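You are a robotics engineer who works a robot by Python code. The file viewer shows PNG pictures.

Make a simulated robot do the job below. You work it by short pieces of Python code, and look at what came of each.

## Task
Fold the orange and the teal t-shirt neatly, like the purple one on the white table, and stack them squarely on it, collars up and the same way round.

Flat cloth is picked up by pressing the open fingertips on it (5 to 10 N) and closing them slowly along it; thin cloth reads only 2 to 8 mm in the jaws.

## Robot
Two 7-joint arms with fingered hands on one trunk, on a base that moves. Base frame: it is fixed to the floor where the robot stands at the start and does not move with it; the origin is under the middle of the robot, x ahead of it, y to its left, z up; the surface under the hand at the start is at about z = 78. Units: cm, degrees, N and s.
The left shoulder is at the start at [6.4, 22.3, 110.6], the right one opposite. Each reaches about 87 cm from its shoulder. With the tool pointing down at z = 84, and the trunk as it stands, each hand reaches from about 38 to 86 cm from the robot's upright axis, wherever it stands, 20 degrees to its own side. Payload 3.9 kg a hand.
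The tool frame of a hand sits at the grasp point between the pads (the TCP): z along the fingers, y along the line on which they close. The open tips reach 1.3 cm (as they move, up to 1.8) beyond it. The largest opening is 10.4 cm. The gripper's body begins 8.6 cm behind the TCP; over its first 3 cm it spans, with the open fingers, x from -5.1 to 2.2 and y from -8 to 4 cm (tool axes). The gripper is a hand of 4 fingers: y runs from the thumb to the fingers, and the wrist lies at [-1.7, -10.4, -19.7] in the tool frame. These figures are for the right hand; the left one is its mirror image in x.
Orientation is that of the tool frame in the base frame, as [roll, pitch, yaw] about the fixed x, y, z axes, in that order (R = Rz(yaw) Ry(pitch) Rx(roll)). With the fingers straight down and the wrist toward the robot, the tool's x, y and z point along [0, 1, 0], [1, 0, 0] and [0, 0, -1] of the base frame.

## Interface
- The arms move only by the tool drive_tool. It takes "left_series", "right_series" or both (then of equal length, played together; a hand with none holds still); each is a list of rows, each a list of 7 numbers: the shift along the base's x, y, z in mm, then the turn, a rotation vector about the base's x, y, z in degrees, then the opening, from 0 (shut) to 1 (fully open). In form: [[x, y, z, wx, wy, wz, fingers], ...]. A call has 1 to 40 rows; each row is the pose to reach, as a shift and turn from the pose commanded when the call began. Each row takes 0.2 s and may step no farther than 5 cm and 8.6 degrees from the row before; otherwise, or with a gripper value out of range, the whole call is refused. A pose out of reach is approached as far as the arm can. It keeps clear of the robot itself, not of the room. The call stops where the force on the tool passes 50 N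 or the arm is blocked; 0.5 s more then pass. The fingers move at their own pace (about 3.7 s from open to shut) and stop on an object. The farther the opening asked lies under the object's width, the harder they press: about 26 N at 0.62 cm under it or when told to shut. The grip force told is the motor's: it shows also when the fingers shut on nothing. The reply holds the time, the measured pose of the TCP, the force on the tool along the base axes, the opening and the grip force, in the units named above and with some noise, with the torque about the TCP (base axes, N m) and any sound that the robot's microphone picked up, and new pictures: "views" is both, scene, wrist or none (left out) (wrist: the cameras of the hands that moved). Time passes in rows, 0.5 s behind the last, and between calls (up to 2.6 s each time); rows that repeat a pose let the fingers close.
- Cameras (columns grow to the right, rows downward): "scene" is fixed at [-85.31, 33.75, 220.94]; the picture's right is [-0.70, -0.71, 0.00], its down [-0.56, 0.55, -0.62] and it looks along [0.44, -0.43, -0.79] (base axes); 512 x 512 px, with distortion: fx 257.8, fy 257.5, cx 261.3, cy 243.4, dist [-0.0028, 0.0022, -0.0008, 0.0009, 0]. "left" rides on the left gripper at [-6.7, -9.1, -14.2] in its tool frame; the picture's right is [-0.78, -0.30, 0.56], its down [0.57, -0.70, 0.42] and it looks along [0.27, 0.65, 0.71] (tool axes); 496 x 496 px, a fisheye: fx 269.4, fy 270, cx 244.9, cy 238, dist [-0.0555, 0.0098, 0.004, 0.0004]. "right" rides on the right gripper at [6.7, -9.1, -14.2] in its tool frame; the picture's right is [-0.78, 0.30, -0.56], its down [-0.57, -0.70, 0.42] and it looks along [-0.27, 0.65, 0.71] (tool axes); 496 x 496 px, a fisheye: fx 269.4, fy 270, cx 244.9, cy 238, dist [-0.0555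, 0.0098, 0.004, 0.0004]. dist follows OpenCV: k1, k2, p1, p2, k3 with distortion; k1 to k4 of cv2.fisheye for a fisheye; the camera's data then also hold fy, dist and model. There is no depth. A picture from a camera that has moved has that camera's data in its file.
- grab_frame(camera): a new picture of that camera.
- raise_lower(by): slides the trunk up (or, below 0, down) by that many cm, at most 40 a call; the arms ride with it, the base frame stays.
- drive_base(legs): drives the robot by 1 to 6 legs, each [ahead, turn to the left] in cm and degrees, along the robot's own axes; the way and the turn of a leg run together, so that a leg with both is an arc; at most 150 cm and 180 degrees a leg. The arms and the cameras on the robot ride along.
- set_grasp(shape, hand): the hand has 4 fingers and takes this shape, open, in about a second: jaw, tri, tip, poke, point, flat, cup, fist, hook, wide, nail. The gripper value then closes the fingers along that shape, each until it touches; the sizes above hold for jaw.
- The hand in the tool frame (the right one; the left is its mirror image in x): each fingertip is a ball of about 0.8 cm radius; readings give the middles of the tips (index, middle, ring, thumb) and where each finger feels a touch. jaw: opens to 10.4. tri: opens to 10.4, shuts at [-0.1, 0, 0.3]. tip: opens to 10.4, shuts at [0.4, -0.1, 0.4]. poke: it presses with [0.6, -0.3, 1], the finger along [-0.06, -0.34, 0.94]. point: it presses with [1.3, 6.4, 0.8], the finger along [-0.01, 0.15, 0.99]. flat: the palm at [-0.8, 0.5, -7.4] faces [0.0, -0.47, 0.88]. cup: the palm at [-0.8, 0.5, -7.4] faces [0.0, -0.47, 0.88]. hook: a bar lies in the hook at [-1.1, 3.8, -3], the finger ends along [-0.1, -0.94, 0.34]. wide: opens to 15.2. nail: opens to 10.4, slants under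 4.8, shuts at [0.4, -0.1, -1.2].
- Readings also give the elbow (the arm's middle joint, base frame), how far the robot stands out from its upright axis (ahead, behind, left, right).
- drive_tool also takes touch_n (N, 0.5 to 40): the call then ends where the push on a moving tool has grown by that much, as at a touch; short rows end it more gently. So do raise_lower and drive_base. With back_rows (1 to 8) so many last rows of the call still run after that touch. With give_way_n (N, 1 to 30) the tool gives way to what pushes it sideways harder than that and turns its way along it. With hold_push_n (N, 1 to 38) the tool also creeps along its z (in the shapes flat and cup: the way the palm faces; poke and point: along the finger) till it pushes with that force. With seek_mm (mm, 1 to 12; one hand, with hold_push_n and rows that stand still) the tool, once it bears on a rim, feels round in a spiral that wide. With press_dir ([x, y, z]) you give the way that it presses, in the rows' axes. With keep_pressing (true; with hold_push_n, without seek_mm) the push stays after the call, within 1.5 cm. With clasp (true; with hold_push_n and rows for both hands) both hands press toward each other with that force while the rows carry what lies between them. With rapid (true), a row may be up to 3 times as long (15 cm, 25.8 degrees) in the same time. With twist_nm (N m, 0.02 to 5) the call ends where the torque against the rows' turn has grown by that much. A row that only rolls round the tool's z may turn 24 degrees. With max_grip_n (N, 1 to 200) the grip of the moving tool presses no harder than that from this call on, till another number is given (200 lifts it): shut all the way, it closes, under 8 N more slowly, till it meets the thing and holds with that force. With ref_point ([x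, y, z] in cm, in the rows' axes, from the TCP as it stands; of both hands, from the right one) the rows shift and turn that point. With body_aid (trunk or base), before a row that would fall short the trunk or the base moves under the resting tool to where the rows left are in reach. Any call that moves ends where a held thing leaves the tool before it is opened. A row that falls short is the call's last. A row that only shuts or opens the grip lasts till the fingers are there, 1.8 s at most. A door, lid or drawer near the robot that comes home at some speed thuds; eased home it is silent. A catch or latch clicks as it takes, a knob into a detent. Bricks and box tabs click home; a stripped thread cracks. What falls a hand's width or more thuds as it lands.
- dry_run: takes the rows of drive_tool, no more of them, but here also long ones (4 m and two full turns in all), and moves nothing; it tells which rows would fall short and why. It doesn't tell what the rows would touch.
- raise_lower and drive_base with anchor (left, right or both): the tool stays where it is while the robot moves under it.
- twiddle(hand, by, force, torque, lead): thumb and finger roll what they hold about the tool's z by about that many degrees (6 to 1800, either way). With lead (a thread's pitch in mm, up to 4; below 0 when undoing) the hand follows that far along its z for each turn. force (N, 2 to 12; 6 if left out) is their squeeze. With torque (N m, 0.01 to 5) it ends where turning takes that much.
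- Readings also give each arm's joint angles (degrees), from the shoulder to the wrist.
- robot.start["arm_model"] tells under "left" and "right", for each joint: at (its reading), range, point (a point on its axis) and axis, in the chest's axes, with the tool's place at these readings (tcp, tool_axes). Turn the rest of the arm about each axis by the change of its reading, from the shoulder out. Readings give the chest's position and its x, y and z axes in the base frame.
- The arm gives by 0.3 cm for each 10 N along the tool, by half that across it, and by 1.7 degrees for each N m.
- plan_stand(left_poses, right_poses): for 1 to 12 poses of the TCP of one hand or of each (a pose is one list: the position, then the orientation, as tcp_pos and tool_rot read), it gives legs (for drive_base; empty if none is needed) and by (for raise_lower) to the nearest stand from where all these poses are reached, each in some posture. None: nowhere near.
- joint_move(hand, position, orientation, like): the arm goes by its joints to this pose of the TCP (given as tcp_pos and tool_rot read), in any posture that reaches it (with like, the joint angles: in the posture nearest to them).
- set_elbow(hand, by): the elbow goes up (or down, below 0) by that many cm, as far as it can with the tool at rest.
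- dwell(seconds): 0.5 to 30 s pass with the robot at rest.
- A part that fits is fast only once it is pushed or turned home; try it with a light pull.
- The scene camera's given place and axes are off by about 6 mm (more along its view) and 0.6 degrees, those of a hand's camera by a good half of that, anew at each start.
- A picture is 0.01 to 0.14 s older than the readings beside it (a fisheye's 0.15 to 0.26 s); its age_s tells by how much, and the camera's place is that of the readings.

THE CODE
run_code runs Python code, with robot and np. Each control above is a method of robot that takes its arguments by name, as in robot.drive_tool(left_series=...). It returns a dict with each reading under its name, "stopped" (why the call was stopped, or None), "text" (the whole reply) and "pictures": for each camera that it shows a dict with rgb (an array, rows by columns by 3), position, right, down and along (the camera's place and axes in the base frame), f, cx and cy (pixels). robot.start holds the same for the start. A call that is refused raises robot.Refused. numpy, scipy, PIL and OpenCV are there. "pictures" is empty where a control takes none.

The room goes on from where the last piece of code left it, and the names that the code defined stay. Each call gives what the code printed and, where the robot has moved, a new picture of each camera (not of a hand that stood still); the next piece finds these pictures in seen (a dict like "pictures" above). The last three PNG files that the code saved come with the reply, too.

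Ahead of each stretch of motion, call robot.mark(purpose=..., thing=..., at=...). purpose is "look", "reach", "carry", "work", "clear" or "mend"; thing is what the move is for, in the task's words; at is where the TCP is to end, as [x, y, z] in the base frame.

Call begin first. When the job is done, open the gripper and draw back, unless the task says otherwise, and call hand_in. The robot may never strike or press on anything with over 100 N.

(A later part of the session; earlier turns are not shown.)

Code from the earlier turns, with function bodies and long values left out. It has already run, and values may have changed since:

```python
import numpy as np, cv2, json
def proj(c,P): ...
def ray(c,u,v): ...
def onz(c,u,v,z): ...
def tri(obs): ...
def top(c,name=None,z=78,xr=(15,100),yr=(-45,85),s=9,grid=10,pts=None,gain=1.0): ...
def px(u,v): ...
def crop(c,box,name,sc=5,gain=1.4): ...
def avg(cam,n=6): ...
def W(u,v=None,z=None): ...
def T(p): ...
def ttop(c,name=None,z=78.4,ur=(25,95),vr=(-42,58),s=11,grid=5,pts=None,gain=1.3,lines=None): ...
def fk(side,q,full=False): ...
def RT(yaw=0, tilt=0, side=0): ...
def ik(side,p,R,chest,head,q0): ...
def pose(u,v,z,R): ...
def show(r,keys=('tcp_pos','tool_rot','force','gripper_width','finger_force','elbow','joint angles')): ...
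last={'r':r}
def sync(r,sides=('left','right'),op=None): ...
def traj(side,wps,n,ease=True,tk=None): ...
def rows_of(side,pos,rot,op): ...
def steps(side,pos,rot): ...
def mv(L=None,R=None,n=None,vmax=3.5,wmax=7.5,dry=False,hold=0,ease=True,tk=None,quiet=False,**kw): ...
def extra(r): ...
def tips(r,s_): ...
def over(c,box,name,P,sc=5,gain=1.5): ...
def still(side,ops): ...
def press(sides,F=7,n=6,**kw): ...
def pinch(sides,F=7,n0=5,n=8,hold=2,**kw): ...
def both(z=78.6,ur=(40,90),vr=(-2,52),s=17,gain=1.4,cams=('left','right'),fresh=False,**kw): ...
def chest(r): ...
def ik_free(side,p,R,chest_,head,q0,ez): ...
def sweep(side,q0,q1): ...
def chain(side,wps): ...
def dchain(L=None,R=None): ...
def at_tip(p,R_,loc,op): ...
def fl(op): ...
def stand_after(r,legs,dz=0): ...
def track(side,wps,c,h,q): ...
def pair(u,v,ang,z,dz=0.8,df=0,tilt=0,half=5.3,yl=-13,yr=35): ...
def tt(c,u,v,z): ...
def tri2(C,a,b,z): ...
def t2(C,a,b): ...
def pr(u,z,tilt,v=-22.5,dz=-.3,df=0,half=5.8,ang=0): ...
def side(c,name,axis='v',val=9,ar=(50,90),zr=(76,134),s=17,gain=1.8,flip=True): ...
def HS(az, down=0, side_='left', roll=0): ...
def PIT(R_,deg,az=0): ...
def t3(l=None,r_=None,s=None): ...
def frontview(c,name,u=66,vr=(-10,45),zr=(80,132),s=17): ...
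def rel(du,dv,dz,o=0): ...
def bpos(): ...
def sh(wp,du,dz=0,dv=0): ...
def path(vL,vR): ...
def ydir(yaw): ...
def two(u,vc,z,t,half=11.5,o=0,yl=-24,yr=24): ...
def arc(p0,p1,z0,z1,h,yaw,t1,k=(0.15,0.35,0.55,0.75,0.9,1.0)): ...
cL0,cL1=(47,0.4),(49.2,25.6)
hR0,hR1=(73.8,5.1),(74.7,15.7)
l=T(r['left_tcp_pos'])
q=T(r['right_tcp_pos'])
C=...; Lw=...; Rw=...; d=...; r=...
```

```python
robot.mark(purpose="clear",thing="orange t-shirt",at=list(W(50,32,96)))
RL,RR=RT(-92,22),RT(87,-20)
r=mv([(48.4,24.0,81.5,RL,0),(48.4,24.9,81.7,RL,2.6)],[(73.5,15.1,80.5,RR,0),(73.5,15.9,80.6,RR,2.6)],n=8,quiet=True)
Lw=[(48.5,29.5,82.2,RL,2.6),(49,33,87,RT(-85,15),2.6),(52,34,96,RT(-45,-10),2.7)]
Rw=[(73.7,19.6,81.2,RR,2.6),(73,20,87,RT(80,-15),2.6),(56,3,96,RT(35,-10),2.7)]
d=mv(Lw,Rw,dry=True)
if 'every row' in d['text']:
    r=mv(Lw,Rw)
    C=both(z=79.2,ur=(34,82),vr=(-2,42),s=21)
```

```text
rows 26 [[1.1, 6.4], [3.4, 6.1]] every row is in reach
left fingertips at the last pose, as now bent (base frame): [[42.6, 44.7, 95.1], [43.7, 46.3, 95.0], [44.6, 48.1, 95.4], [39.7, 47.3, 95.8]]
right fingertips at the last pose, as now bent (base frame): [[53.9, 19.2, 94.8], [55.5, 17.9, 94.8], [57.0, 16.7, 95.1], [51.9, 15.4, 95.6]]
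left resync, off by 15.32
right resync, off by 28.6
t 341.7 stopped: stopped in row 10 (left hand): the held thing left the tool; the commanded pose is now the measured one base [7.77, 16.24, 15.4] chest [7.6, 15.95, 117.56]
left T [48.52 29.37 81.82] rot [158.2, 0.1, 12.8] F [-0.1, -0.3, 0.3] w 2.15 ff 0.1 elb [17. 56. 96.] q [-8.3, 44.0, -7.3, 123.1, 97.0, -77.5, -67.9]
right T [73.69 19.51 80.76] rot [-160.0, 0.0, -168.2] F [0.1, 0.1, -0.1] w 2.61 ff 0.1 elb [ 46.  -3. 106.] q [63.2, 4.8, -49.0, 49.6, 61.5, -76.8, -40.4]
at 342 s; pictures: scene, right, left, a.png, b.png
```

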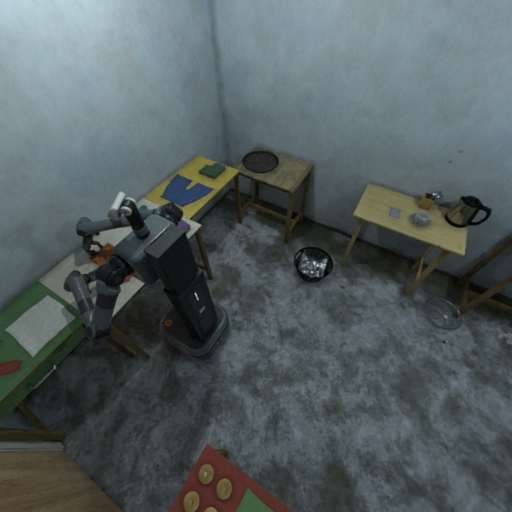

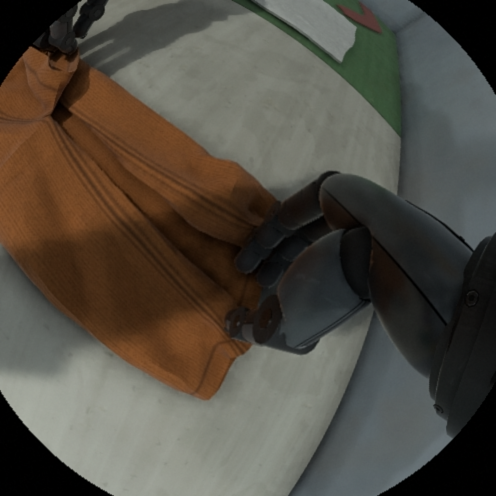

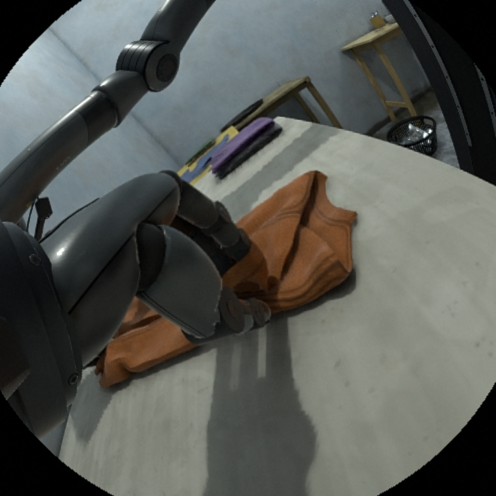

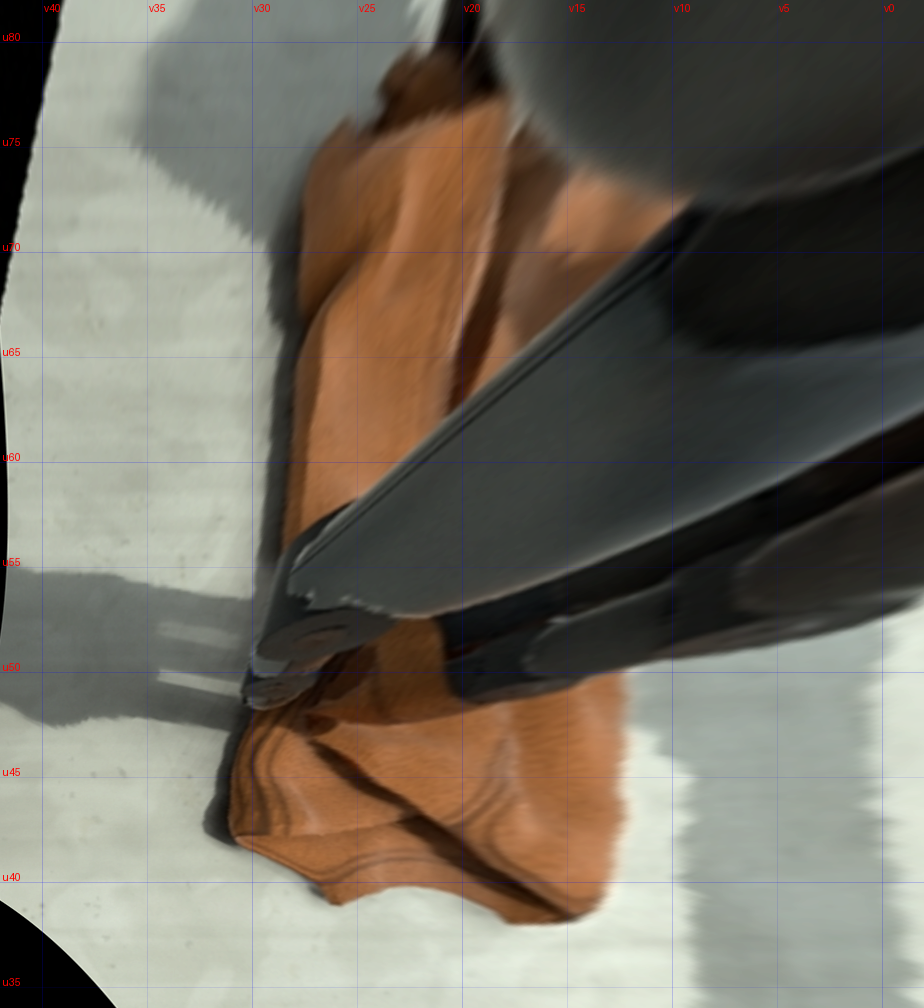

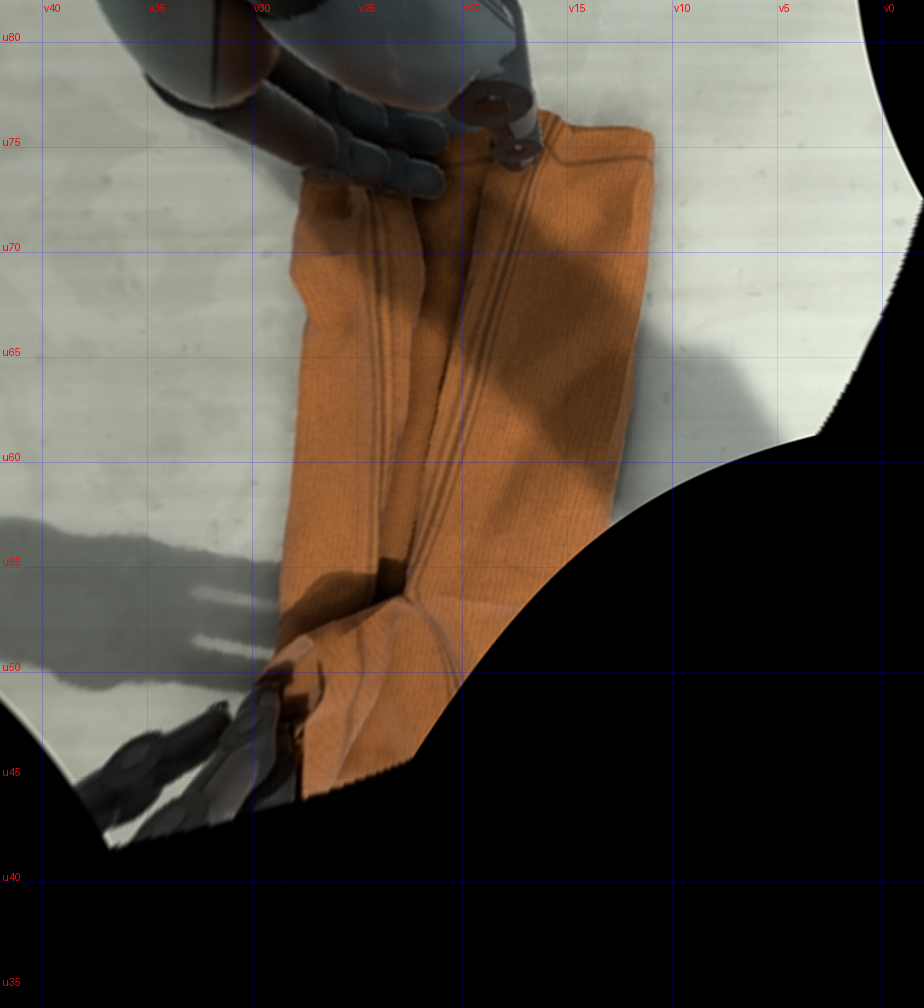

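```python
crop(C['left'],(170,160,370,350),'a.png',sc=5,gain=2.0);crop(C['right'],(0,0,150,150),'b.png',sc=6.5,gain=2.0);extra(r)
```

```text
left_force: [-0.1, -0.3, 0.3]
   left_moment: [0.07, -0.03, 0.02]
   left_fingertips: [[-0.81, 1.9, 0.41], [1.14, 1.93, 0.39], [3.12, 1.72, 0.0], [0.08, -2.14, 0.29]]
   right_force: [0.1, 0.1, -0.1]
   right_moment: [0.01, 0.0, 0.01]
   right_fingertips: [[0.88, 1.98, 0.36], [-1.18, 2.07, 0.37], [-3.06, 2.1, -0.04], [0.02, -2.2, 0.32]]
   left joints allow a turn about the tool's z of: [150.0, -150.0]
   right joints allow a turn about the tool's z of: [110.0, -10.0]
   stopped in row 10 (left hand): the held thing left the tool; the commanded pose is now the measured one
at 342 s; pictures: a.png, b.png
```

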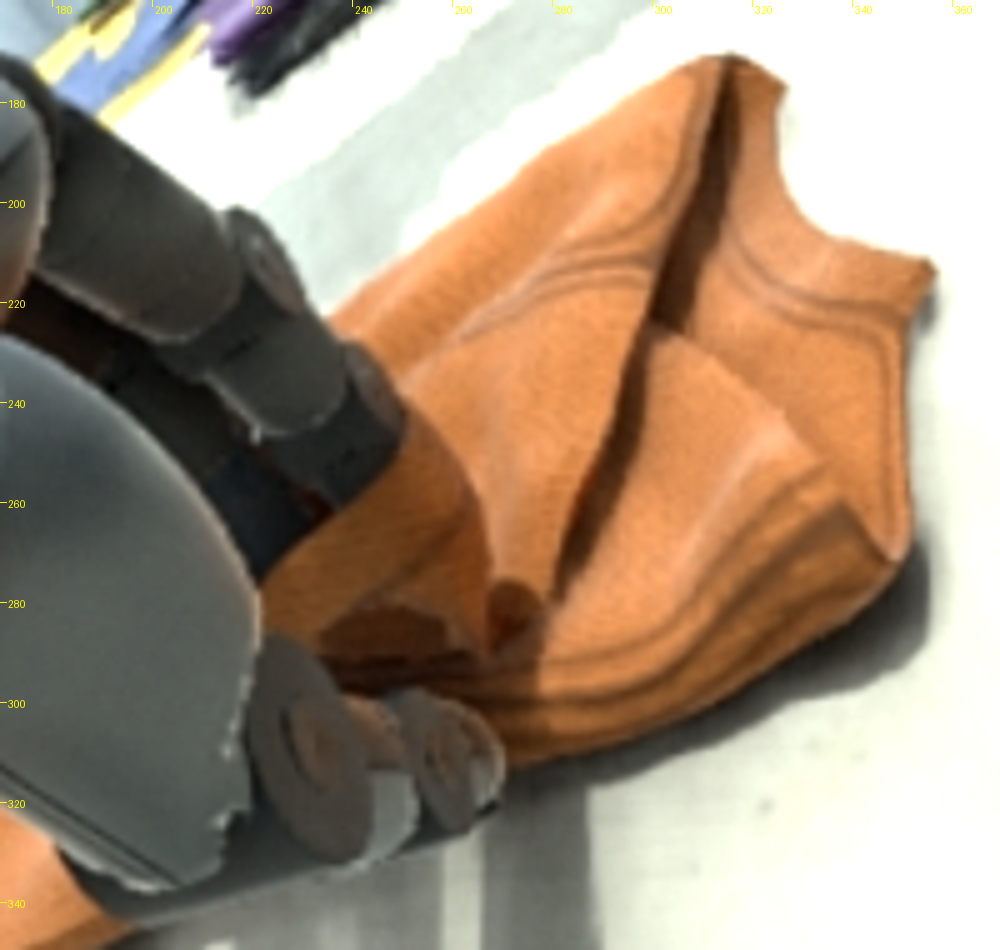

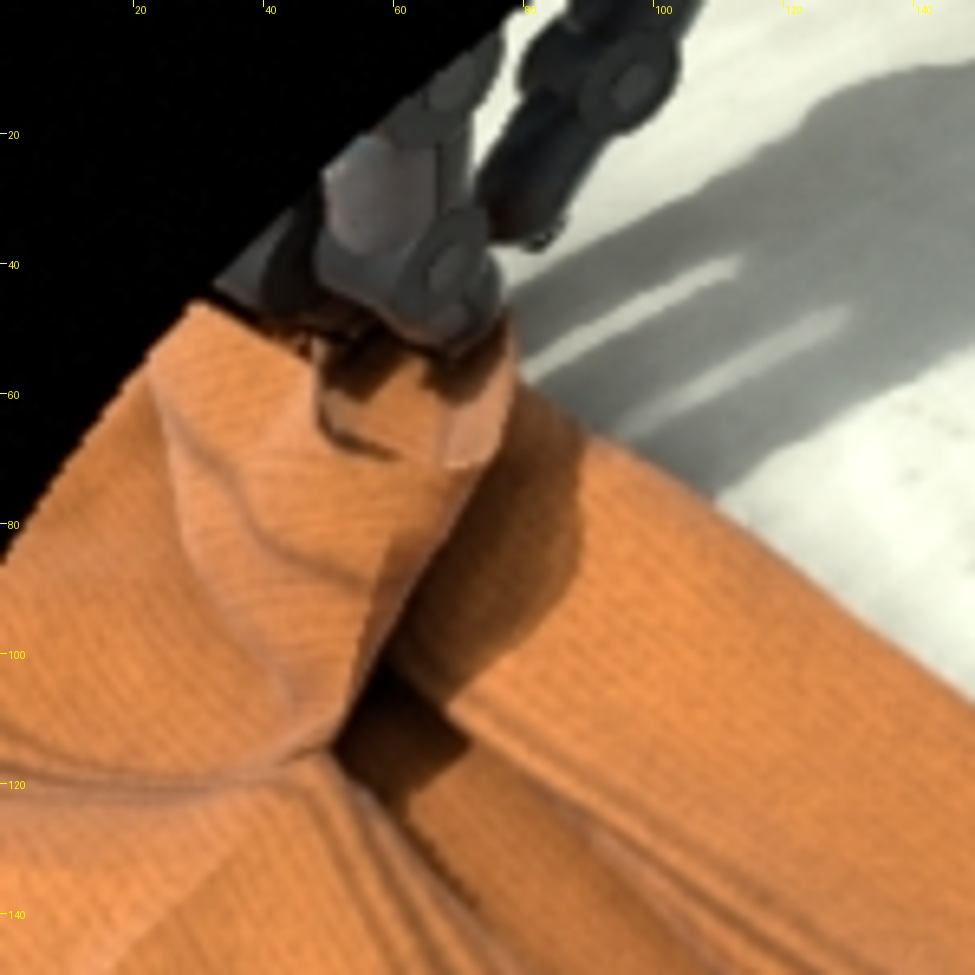

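```python
Lw=[(48.5,30.2,85,RL,3.0),(49,33,90,RT(-80,12),3.0),(52,34,96,RT(-45,-10),2.7)]
Rw=[(73.7,19.6,84.5,RR,2.7),(70,17,91,RT(72,-15),2.7),(56,3,96,RT(35,-10),2.7)]
d=mv(Lw,Rw,dry=True)
if 'every row' in d['text']:
    r=mv(Lw,Rw)
    C=both(z=79.2,ur=(34,82),vr=(-2,42),s=21)
```

```text
rows 20 [[1.2, 7.2], [3.3, 6.6]] every row is in reach
left fingertips at the last pose, as now bent (base frame): [[42.7, 44.5, 95.2], [43.8, 46.2, 95.2], [44.8, 47.8, 95.6], [39.6, 47.3, 96.1]]
right fingertips at the last pose, as now bent (base frame): [[53.9, 19.3, 95.2], [55.5, 18.1, 95.2], [57.1, 16.8, 95.6], [51.9, 15.6, 96.1]]
t 346.7 stopped: None base [7.77, 16.24, 15.4] chest [7.58, 15.92, 117.54]
left T [51.98 34.02 95.99] rot [-169.9, -0.3, 60.0] F [0.2, 0.3, 0.0] w 2.78 ff 0.2 elb [25. 48. 92.] q [7.8, 24.7, -2.9, 143.5, 46.5, -115.2, -4.9]
right T [55.99  2.98 96.02] rot [-170.3, 0.0, 140.0] F [0.1, 0.3, 0.1] w 2.78 ff 0.1 elb [ 33. -24.  97.] q [22.1, 36.3, -25.1, 138.2, 43.1, -103.2, 24.9]
at 347 s; pictures: scene, right, left, a.png, b.png
```

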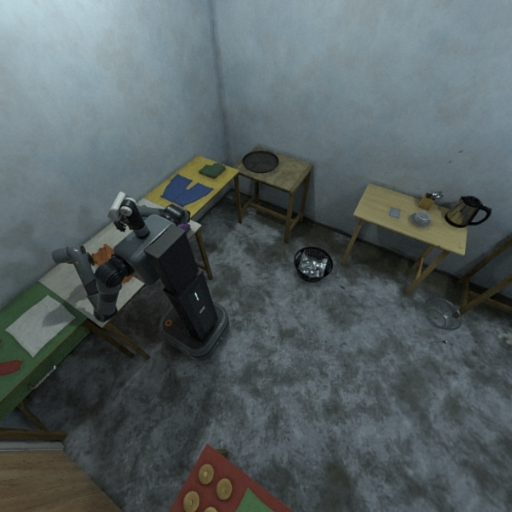

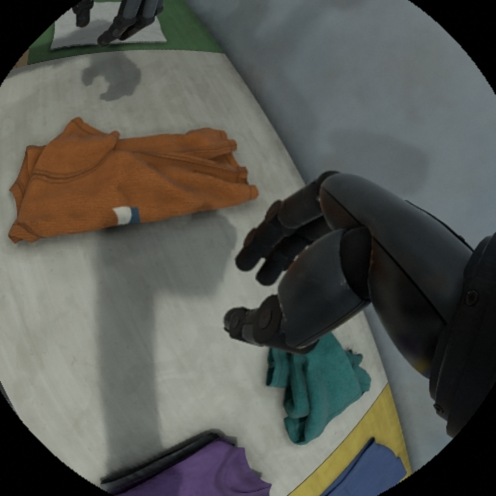

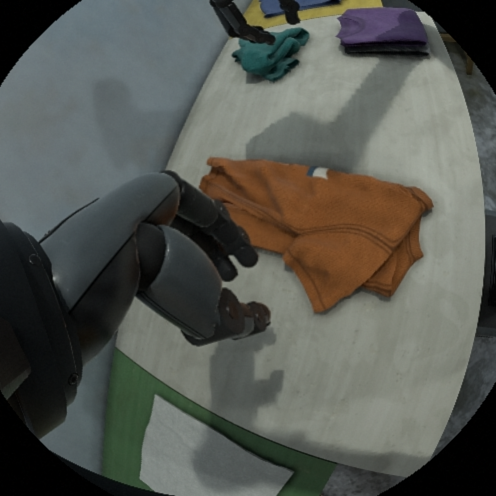

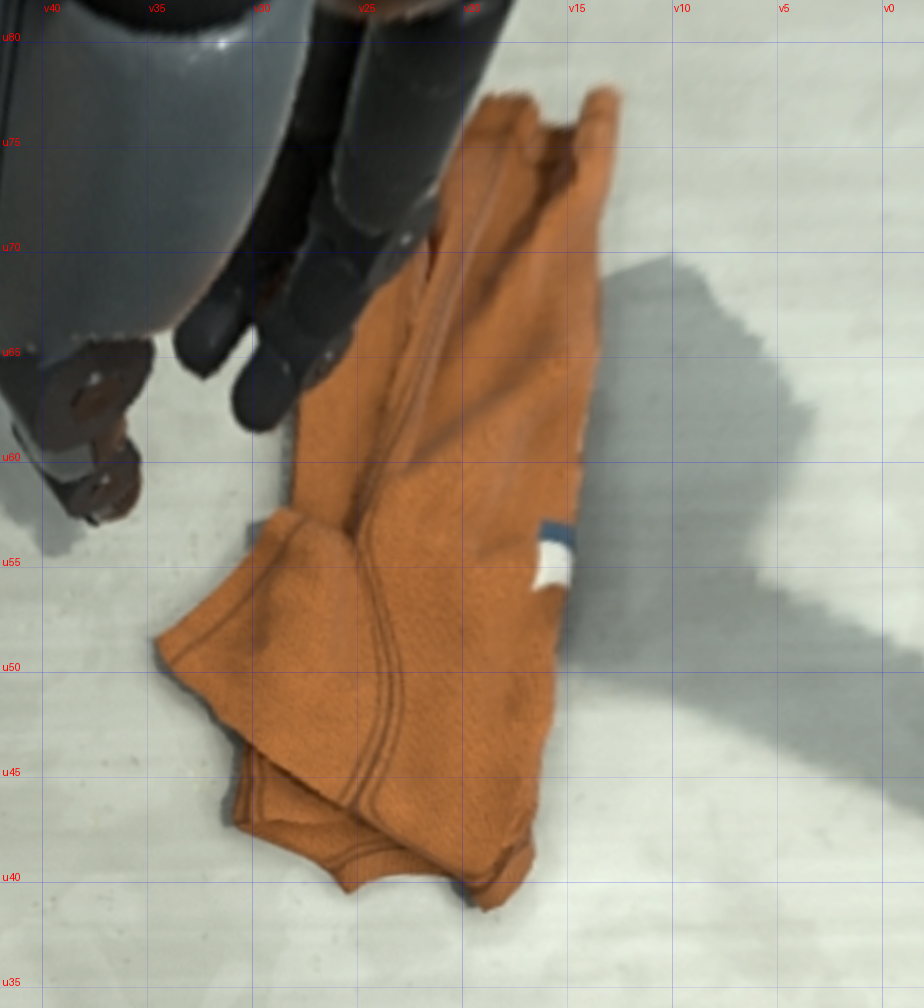

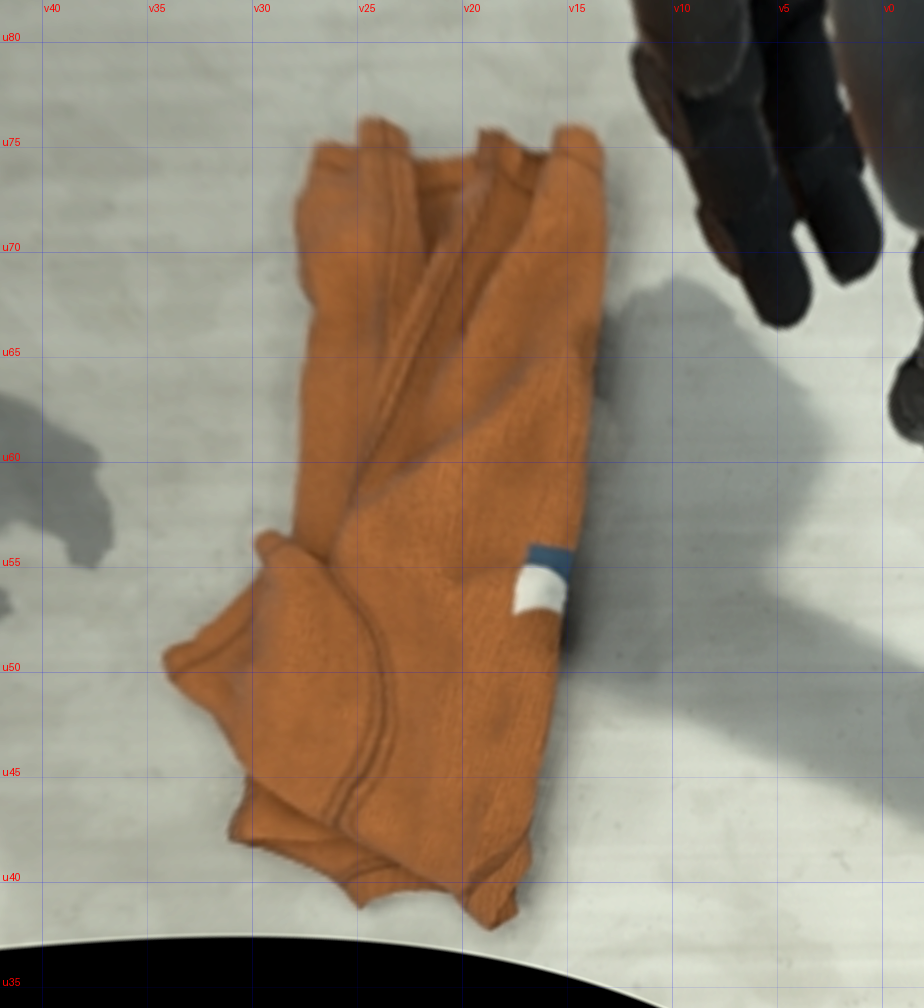

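```python
robot.mark(purpose="mend",thing="orange t-shirt right sleeve",at=list(W(51,32.8,80)))
Lw=[(51,32.8,84,RT(-90,0),2.3)]
Rw=[(66,4,92,RT(60,-5),2.7)]
d=mv(Lw,Rw,dry=True)
if 'every row' in d['text']:
    r=mv(Lw,Rw)
    TP=[T(p) for s_ in ('left',) for p in tips(r,s_)]
    C=both(z=79.0,ur=(36,66),vr=(12,42),s=30,pts=TP)
```

```text
rows 8 [[1.9, 7.2], [1.7, 4.0]] every row is in reach
left fingertips at the last pose, as now bent (base frame): [[40.5, 42.5, 83.6], [42.5, 42.9, 83.6], [44.4, 43.5, 84.0], [40.3, 47.0, 83.7]]
right fingertips at the last pose, as now bent (base frame): [[62.4, 23.0, 91.4], [64.4, 22.6, 91.4], [66.3, 22.1, 91.8], [62.2, 18.7, 91.9]]
t 348.9 stopped: None base [7.77, 16.24, 15.4] chest [7.6, 15.92, 117.55]
left T [50.99 32.85 83.96] rot [-179.8, -0.1, 15.0] F [-0.2, -0.2, 0.5] w 2.32 ff 0.0 elb [20. 52. 94.] q [-1.8, 34.7, -6.2, 128.9, 71.2, -96.3, -53.2]
right T [66.05  3.95 92.02] rot [-175.1, -0.2, 164.6] F [-0.1, 0.2, 0.0] w 2.78 ff 0.1 elb [ 36. -22.  98.] q [30.5, 34.8, -24.7, 113.6, 57.0, -87.0, -9.2]
at 349 s; pictures: scene, right, left, a.png, b.png
```

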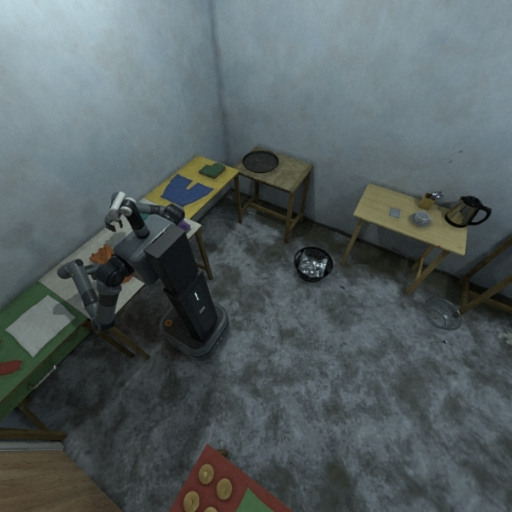

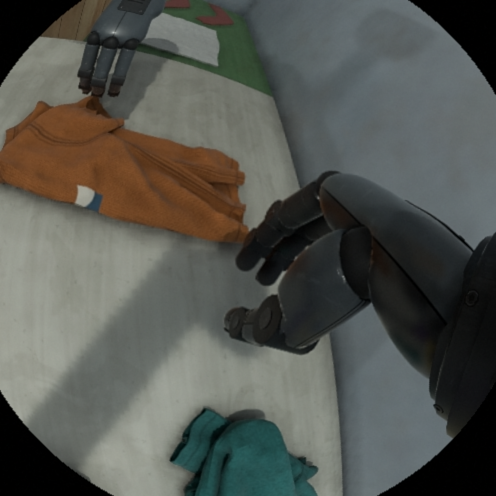

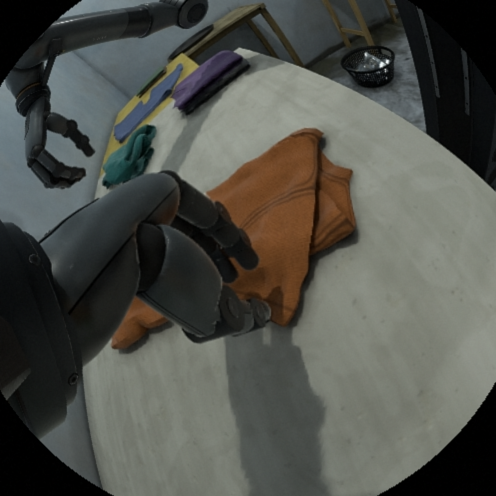

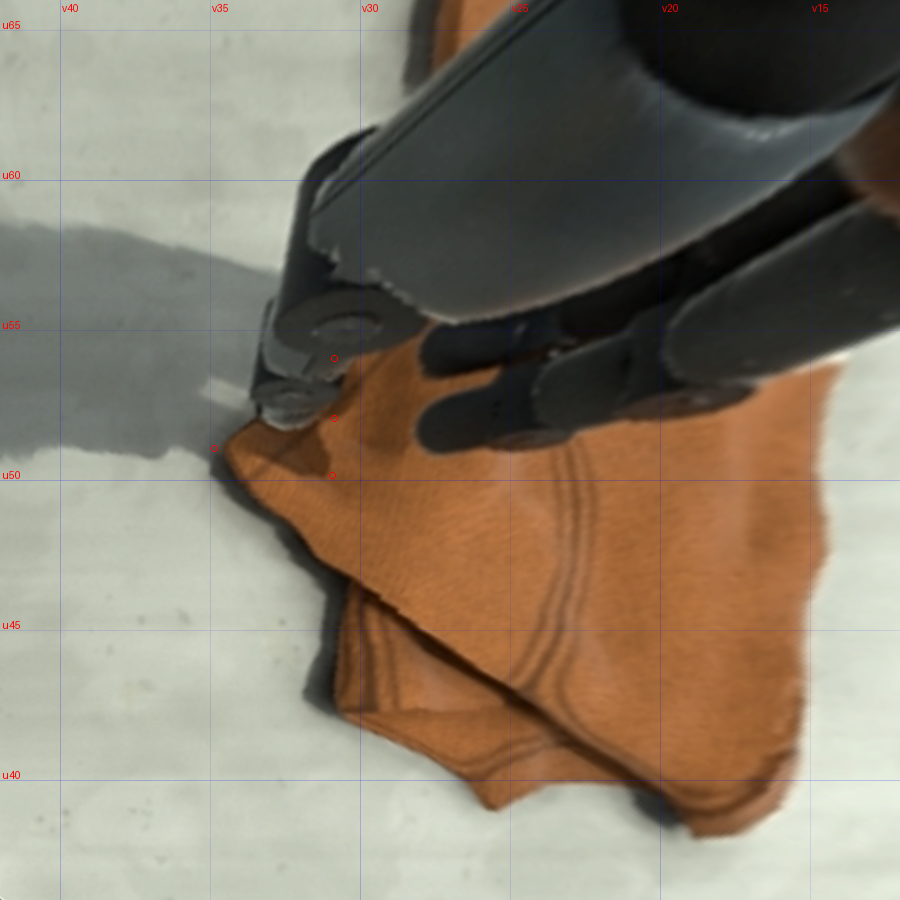

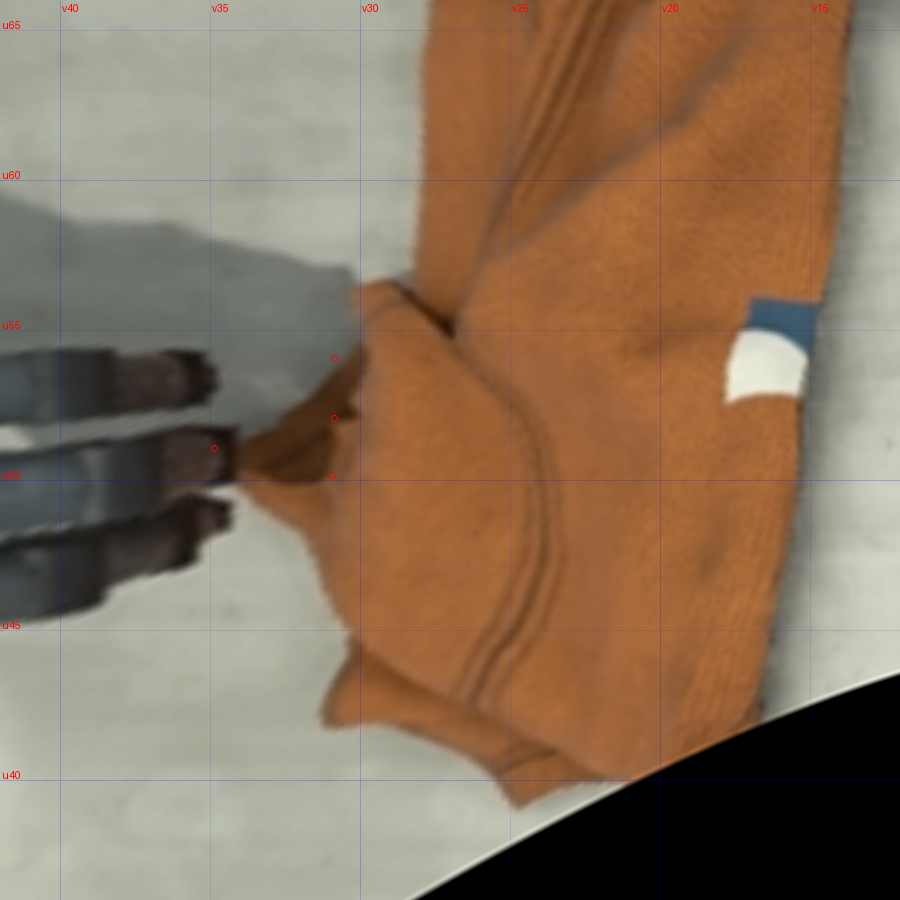

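```python
r=mv([(50.8,32.7,80.4,RT(-90,0),2.3)],n=4,quiet=True)
r=pinch(['left'],F=7,n=7);show(r)
l=T(r['left_tcp_pos'])
if r['left_gripper_width']>0.1:
    Lw=arc(l[:2],(48,1.5),l[2],82,13,-91,0)
    r=mv(Lw[:3],vmax=3)
    C={k:avg(k,2) for k in ('left','right')}
    crop(C['right'],(0,20,300,300),'a.png',sc=3.3,gain=1.7)
```

```text
t 353.8 stopped: None base [7.77, 16.24, 15.4] chest [7.54, 15.88, 117.52]
left T [50.79 32.62 79.57] rot [-180.0, -0.3, 15.0] F [0.0, 0.2, 7.3] w 0.49 ff 25.9 elb [19. 52. 93.] q [-4.2, 34.0, -9.8, 124.8, 67.7, -91.1, -58.2]
right T [66.01  3.95 92.03] rot [-175.2, -0.1, 164.6] F [0.0, 0.2, 0.2] w 2.78 ff 0.1 elb [ 36. -22.  98.] q [30.4, 34.8, -24.7, 113.7, 57.0, -86.9, -9.2]
t 356.9 stopped: None base [7.77, 16.24, 15.4] chest [7.63, 15.9, 117.54]
left T [49.14 14.65 93.52] rot [180.0, 0.3, 14.0] F [0.1, 0.2, 0.2] w 0.32 ff 25.9 elb [31. 47. 94.] q [20.9, 27.8, -30.1, 136.5, 63.4, -95.9, -19.9]
right T [66.06  3.94 91.99] rot [-175.1, -0.2, 164.6] F [0.0, 0.2, 0.3] w 2.78 ff 0.0 elb [ 36. -22.  98.] q [30.5, 34.8, -24.7, 113.7, 57.0, -86.9, -9.2]
at 357 s; pictures: scene, left, a.png
```

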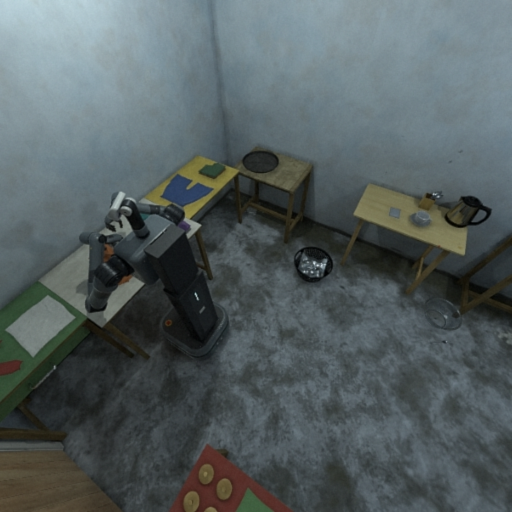

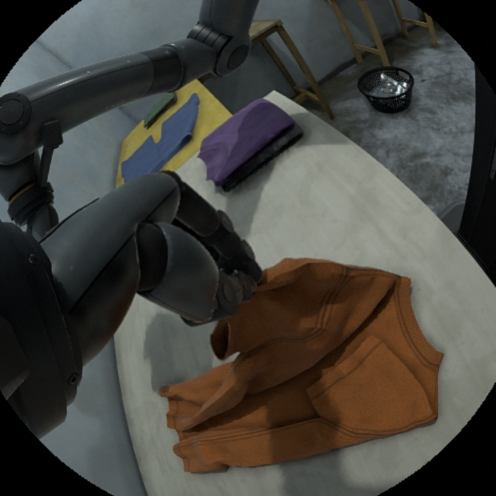

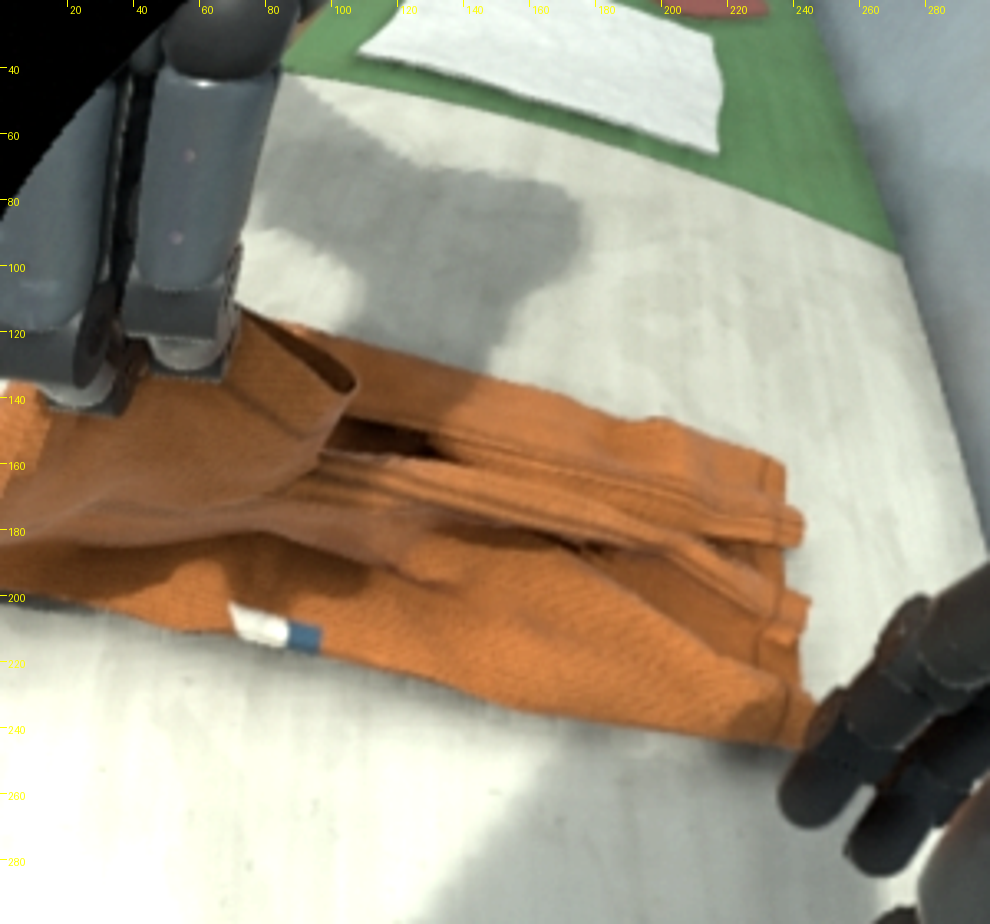

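```python
r=mv([(48,6,90.5,RT(-91,0),0),(47,0.5,83,RT(-91,0),0)],[(68,2,90,RT(65,-3),2.7),(70,1,89,RT(75,0),2.7)],vmax=2.5)
C=both(z=79.0,ur=(34,82),vr=(-8,36),s=21)
```

```text
t 359.6 stopped: None base [7.77, 16.24, 15.4] chest [7.61, 15.91, 117.54]
left T [46.94  0.54 82.7 ] rot [180.0, 0.5, 13.9] F [0.3, 0.4, 0.0] w 0.32 ff 26.4 elb [32. 40. 92.] q [24.0, 15.0, -56.1, 117.0, 42.0, -78.3, -16.6]
right T [70.03  0.93 89.01] rot [-179.9, 0.1, 179.7] F [0.2, 0.5, 0.2] w 2.78 ff 0.1 elb [ 37. -22.  99.] q [33.1, 35.3, -21.5, 98.9, 70.2, -83.2, -35.6]
at 360 s; pictures: scene, right, left, a.png, b.png
```

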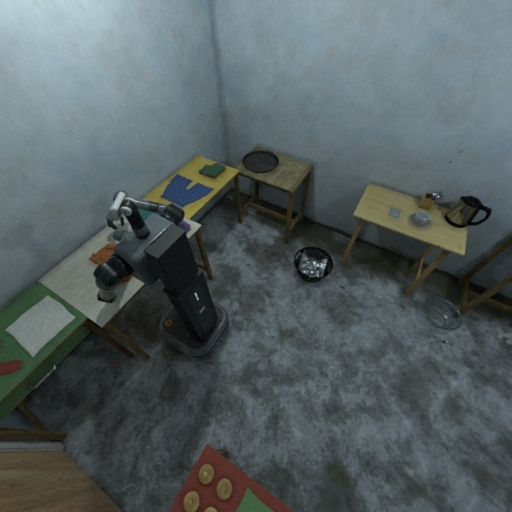

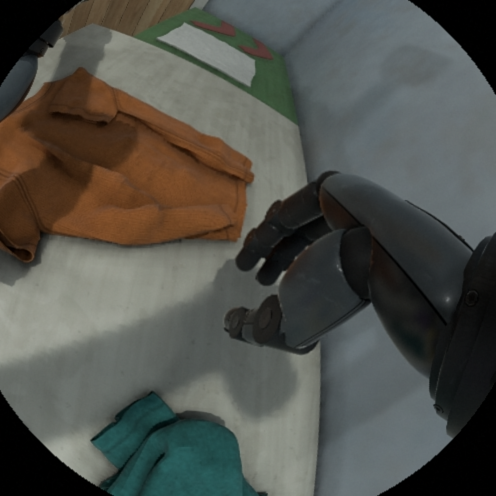

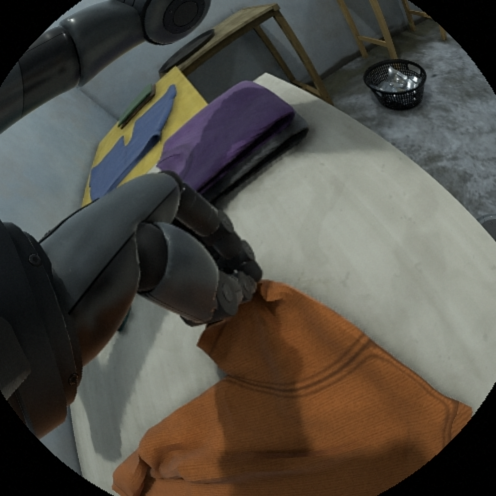

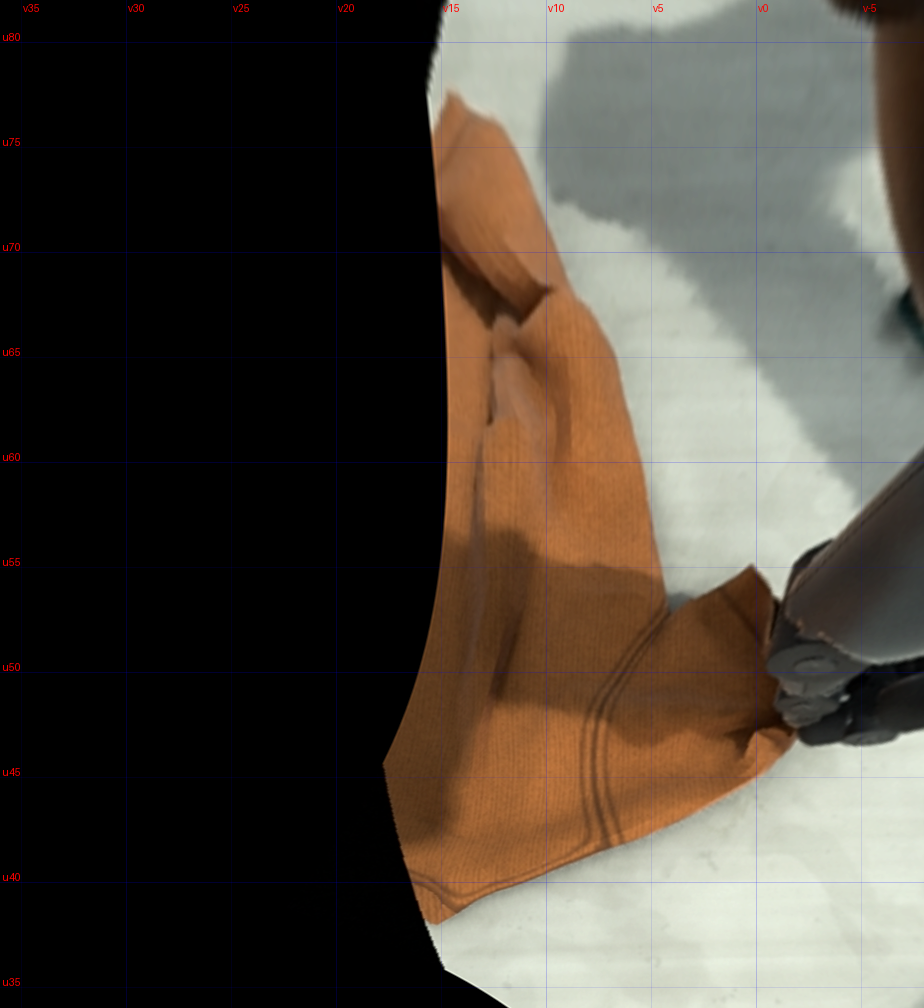

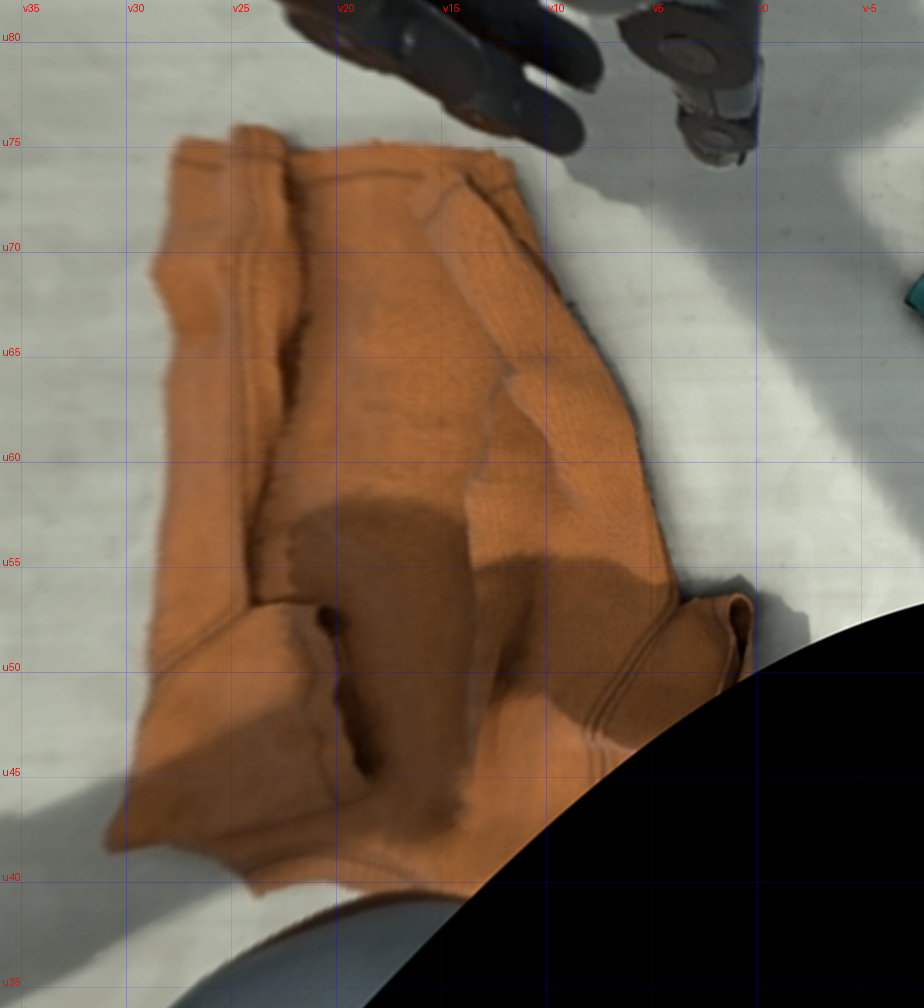

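```python
C={k:avg(k,8) for k in ('left','right')}
crop(C['right'],(120,130,280,270),'a.png',sc=6.2,gain=2.0);crop(C['left'],(90,386,230,496),'b.png',sc=7,gain=2.0)
print(np.round(T(C['right']['position']),1),np.round(T(C['left']['position']),1))
```

```text
[ 61.2  -6.  103.3] [40.5  9.7 97. ]
at 360 s; pictures: a.png, b.png
```

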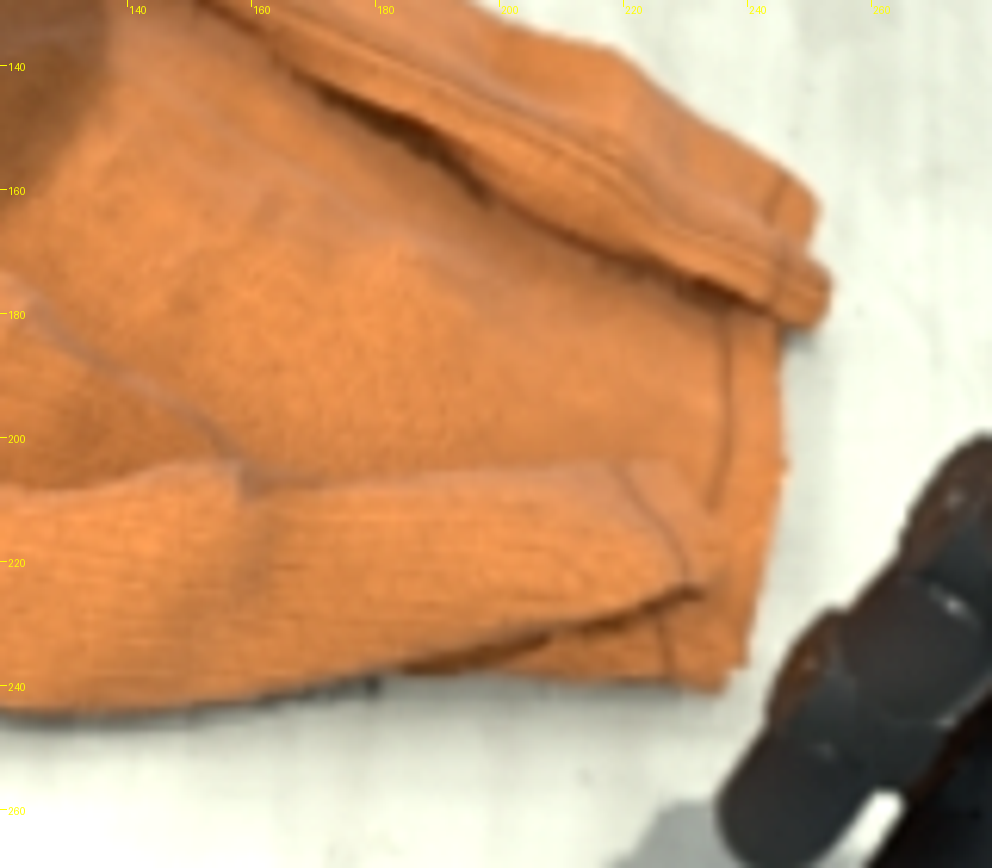

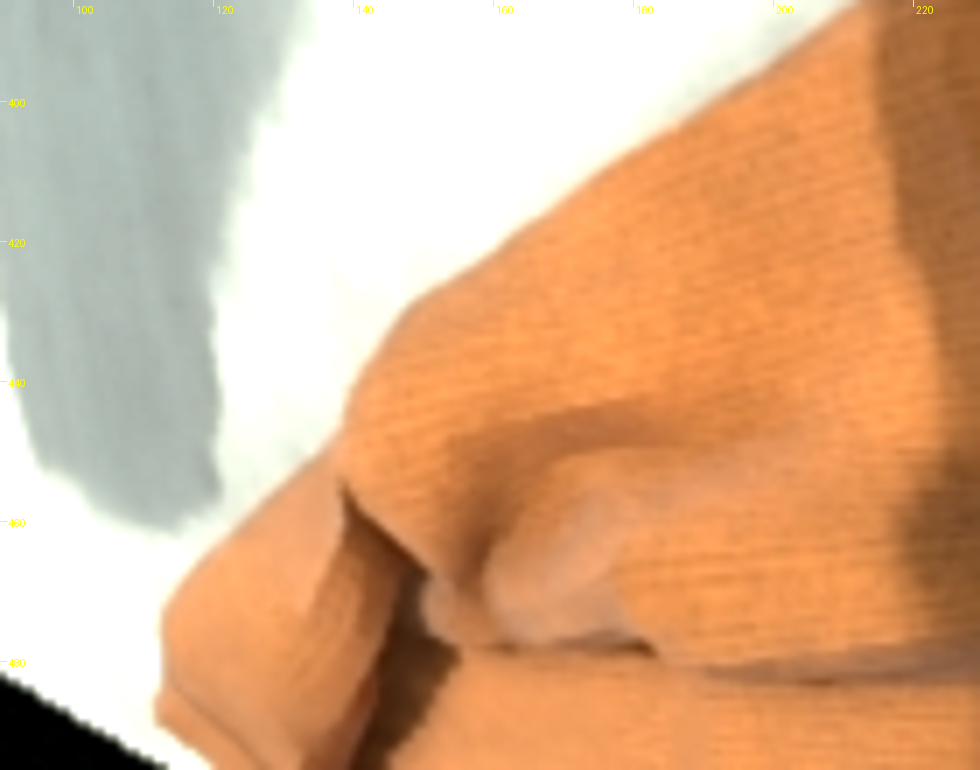

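```python
l=T(last['r']['left_tcp_pos'])
Lw=arc(l[:2],(49,22.6),82.7,82.3,9.5,-91,10)
robot.mark(purpose="work",thing="orange t-shirt right side",at=list(W(49,22.6,82.3)))
r=mv(Lw,vmax=2.5)
C=both(z=79.2,ur=(34,82),vr=(-4,40),s=21)
```

```text
t 364.9 stopped: None base [7.77, 16.24, 15.4] chest [7.61, 15.92, 117.59]
left T [48.99 22.67 82.03] rot [170.1, 0.0, 13.9] F [0.2, 0.1, 0.4] w 0.32 ff 25.8 elb [20. 52. 93.] q [-1.8, 35.2, -19.9, 130.0, 71.2, -80.6, -49.8]
right T [70.05  0.95 88.99] rot [-179.9, 0.1, 179.6] F [0.1, 0.2, 0.3] w 2.78 ff 0.0 elb [ 37. -22.  99.] q [33.0, 35.3, -21.6, 98.8, 70.1, -83.1, -35.6]
at 365 s; pictures: scene, left, a.png, b.png
```

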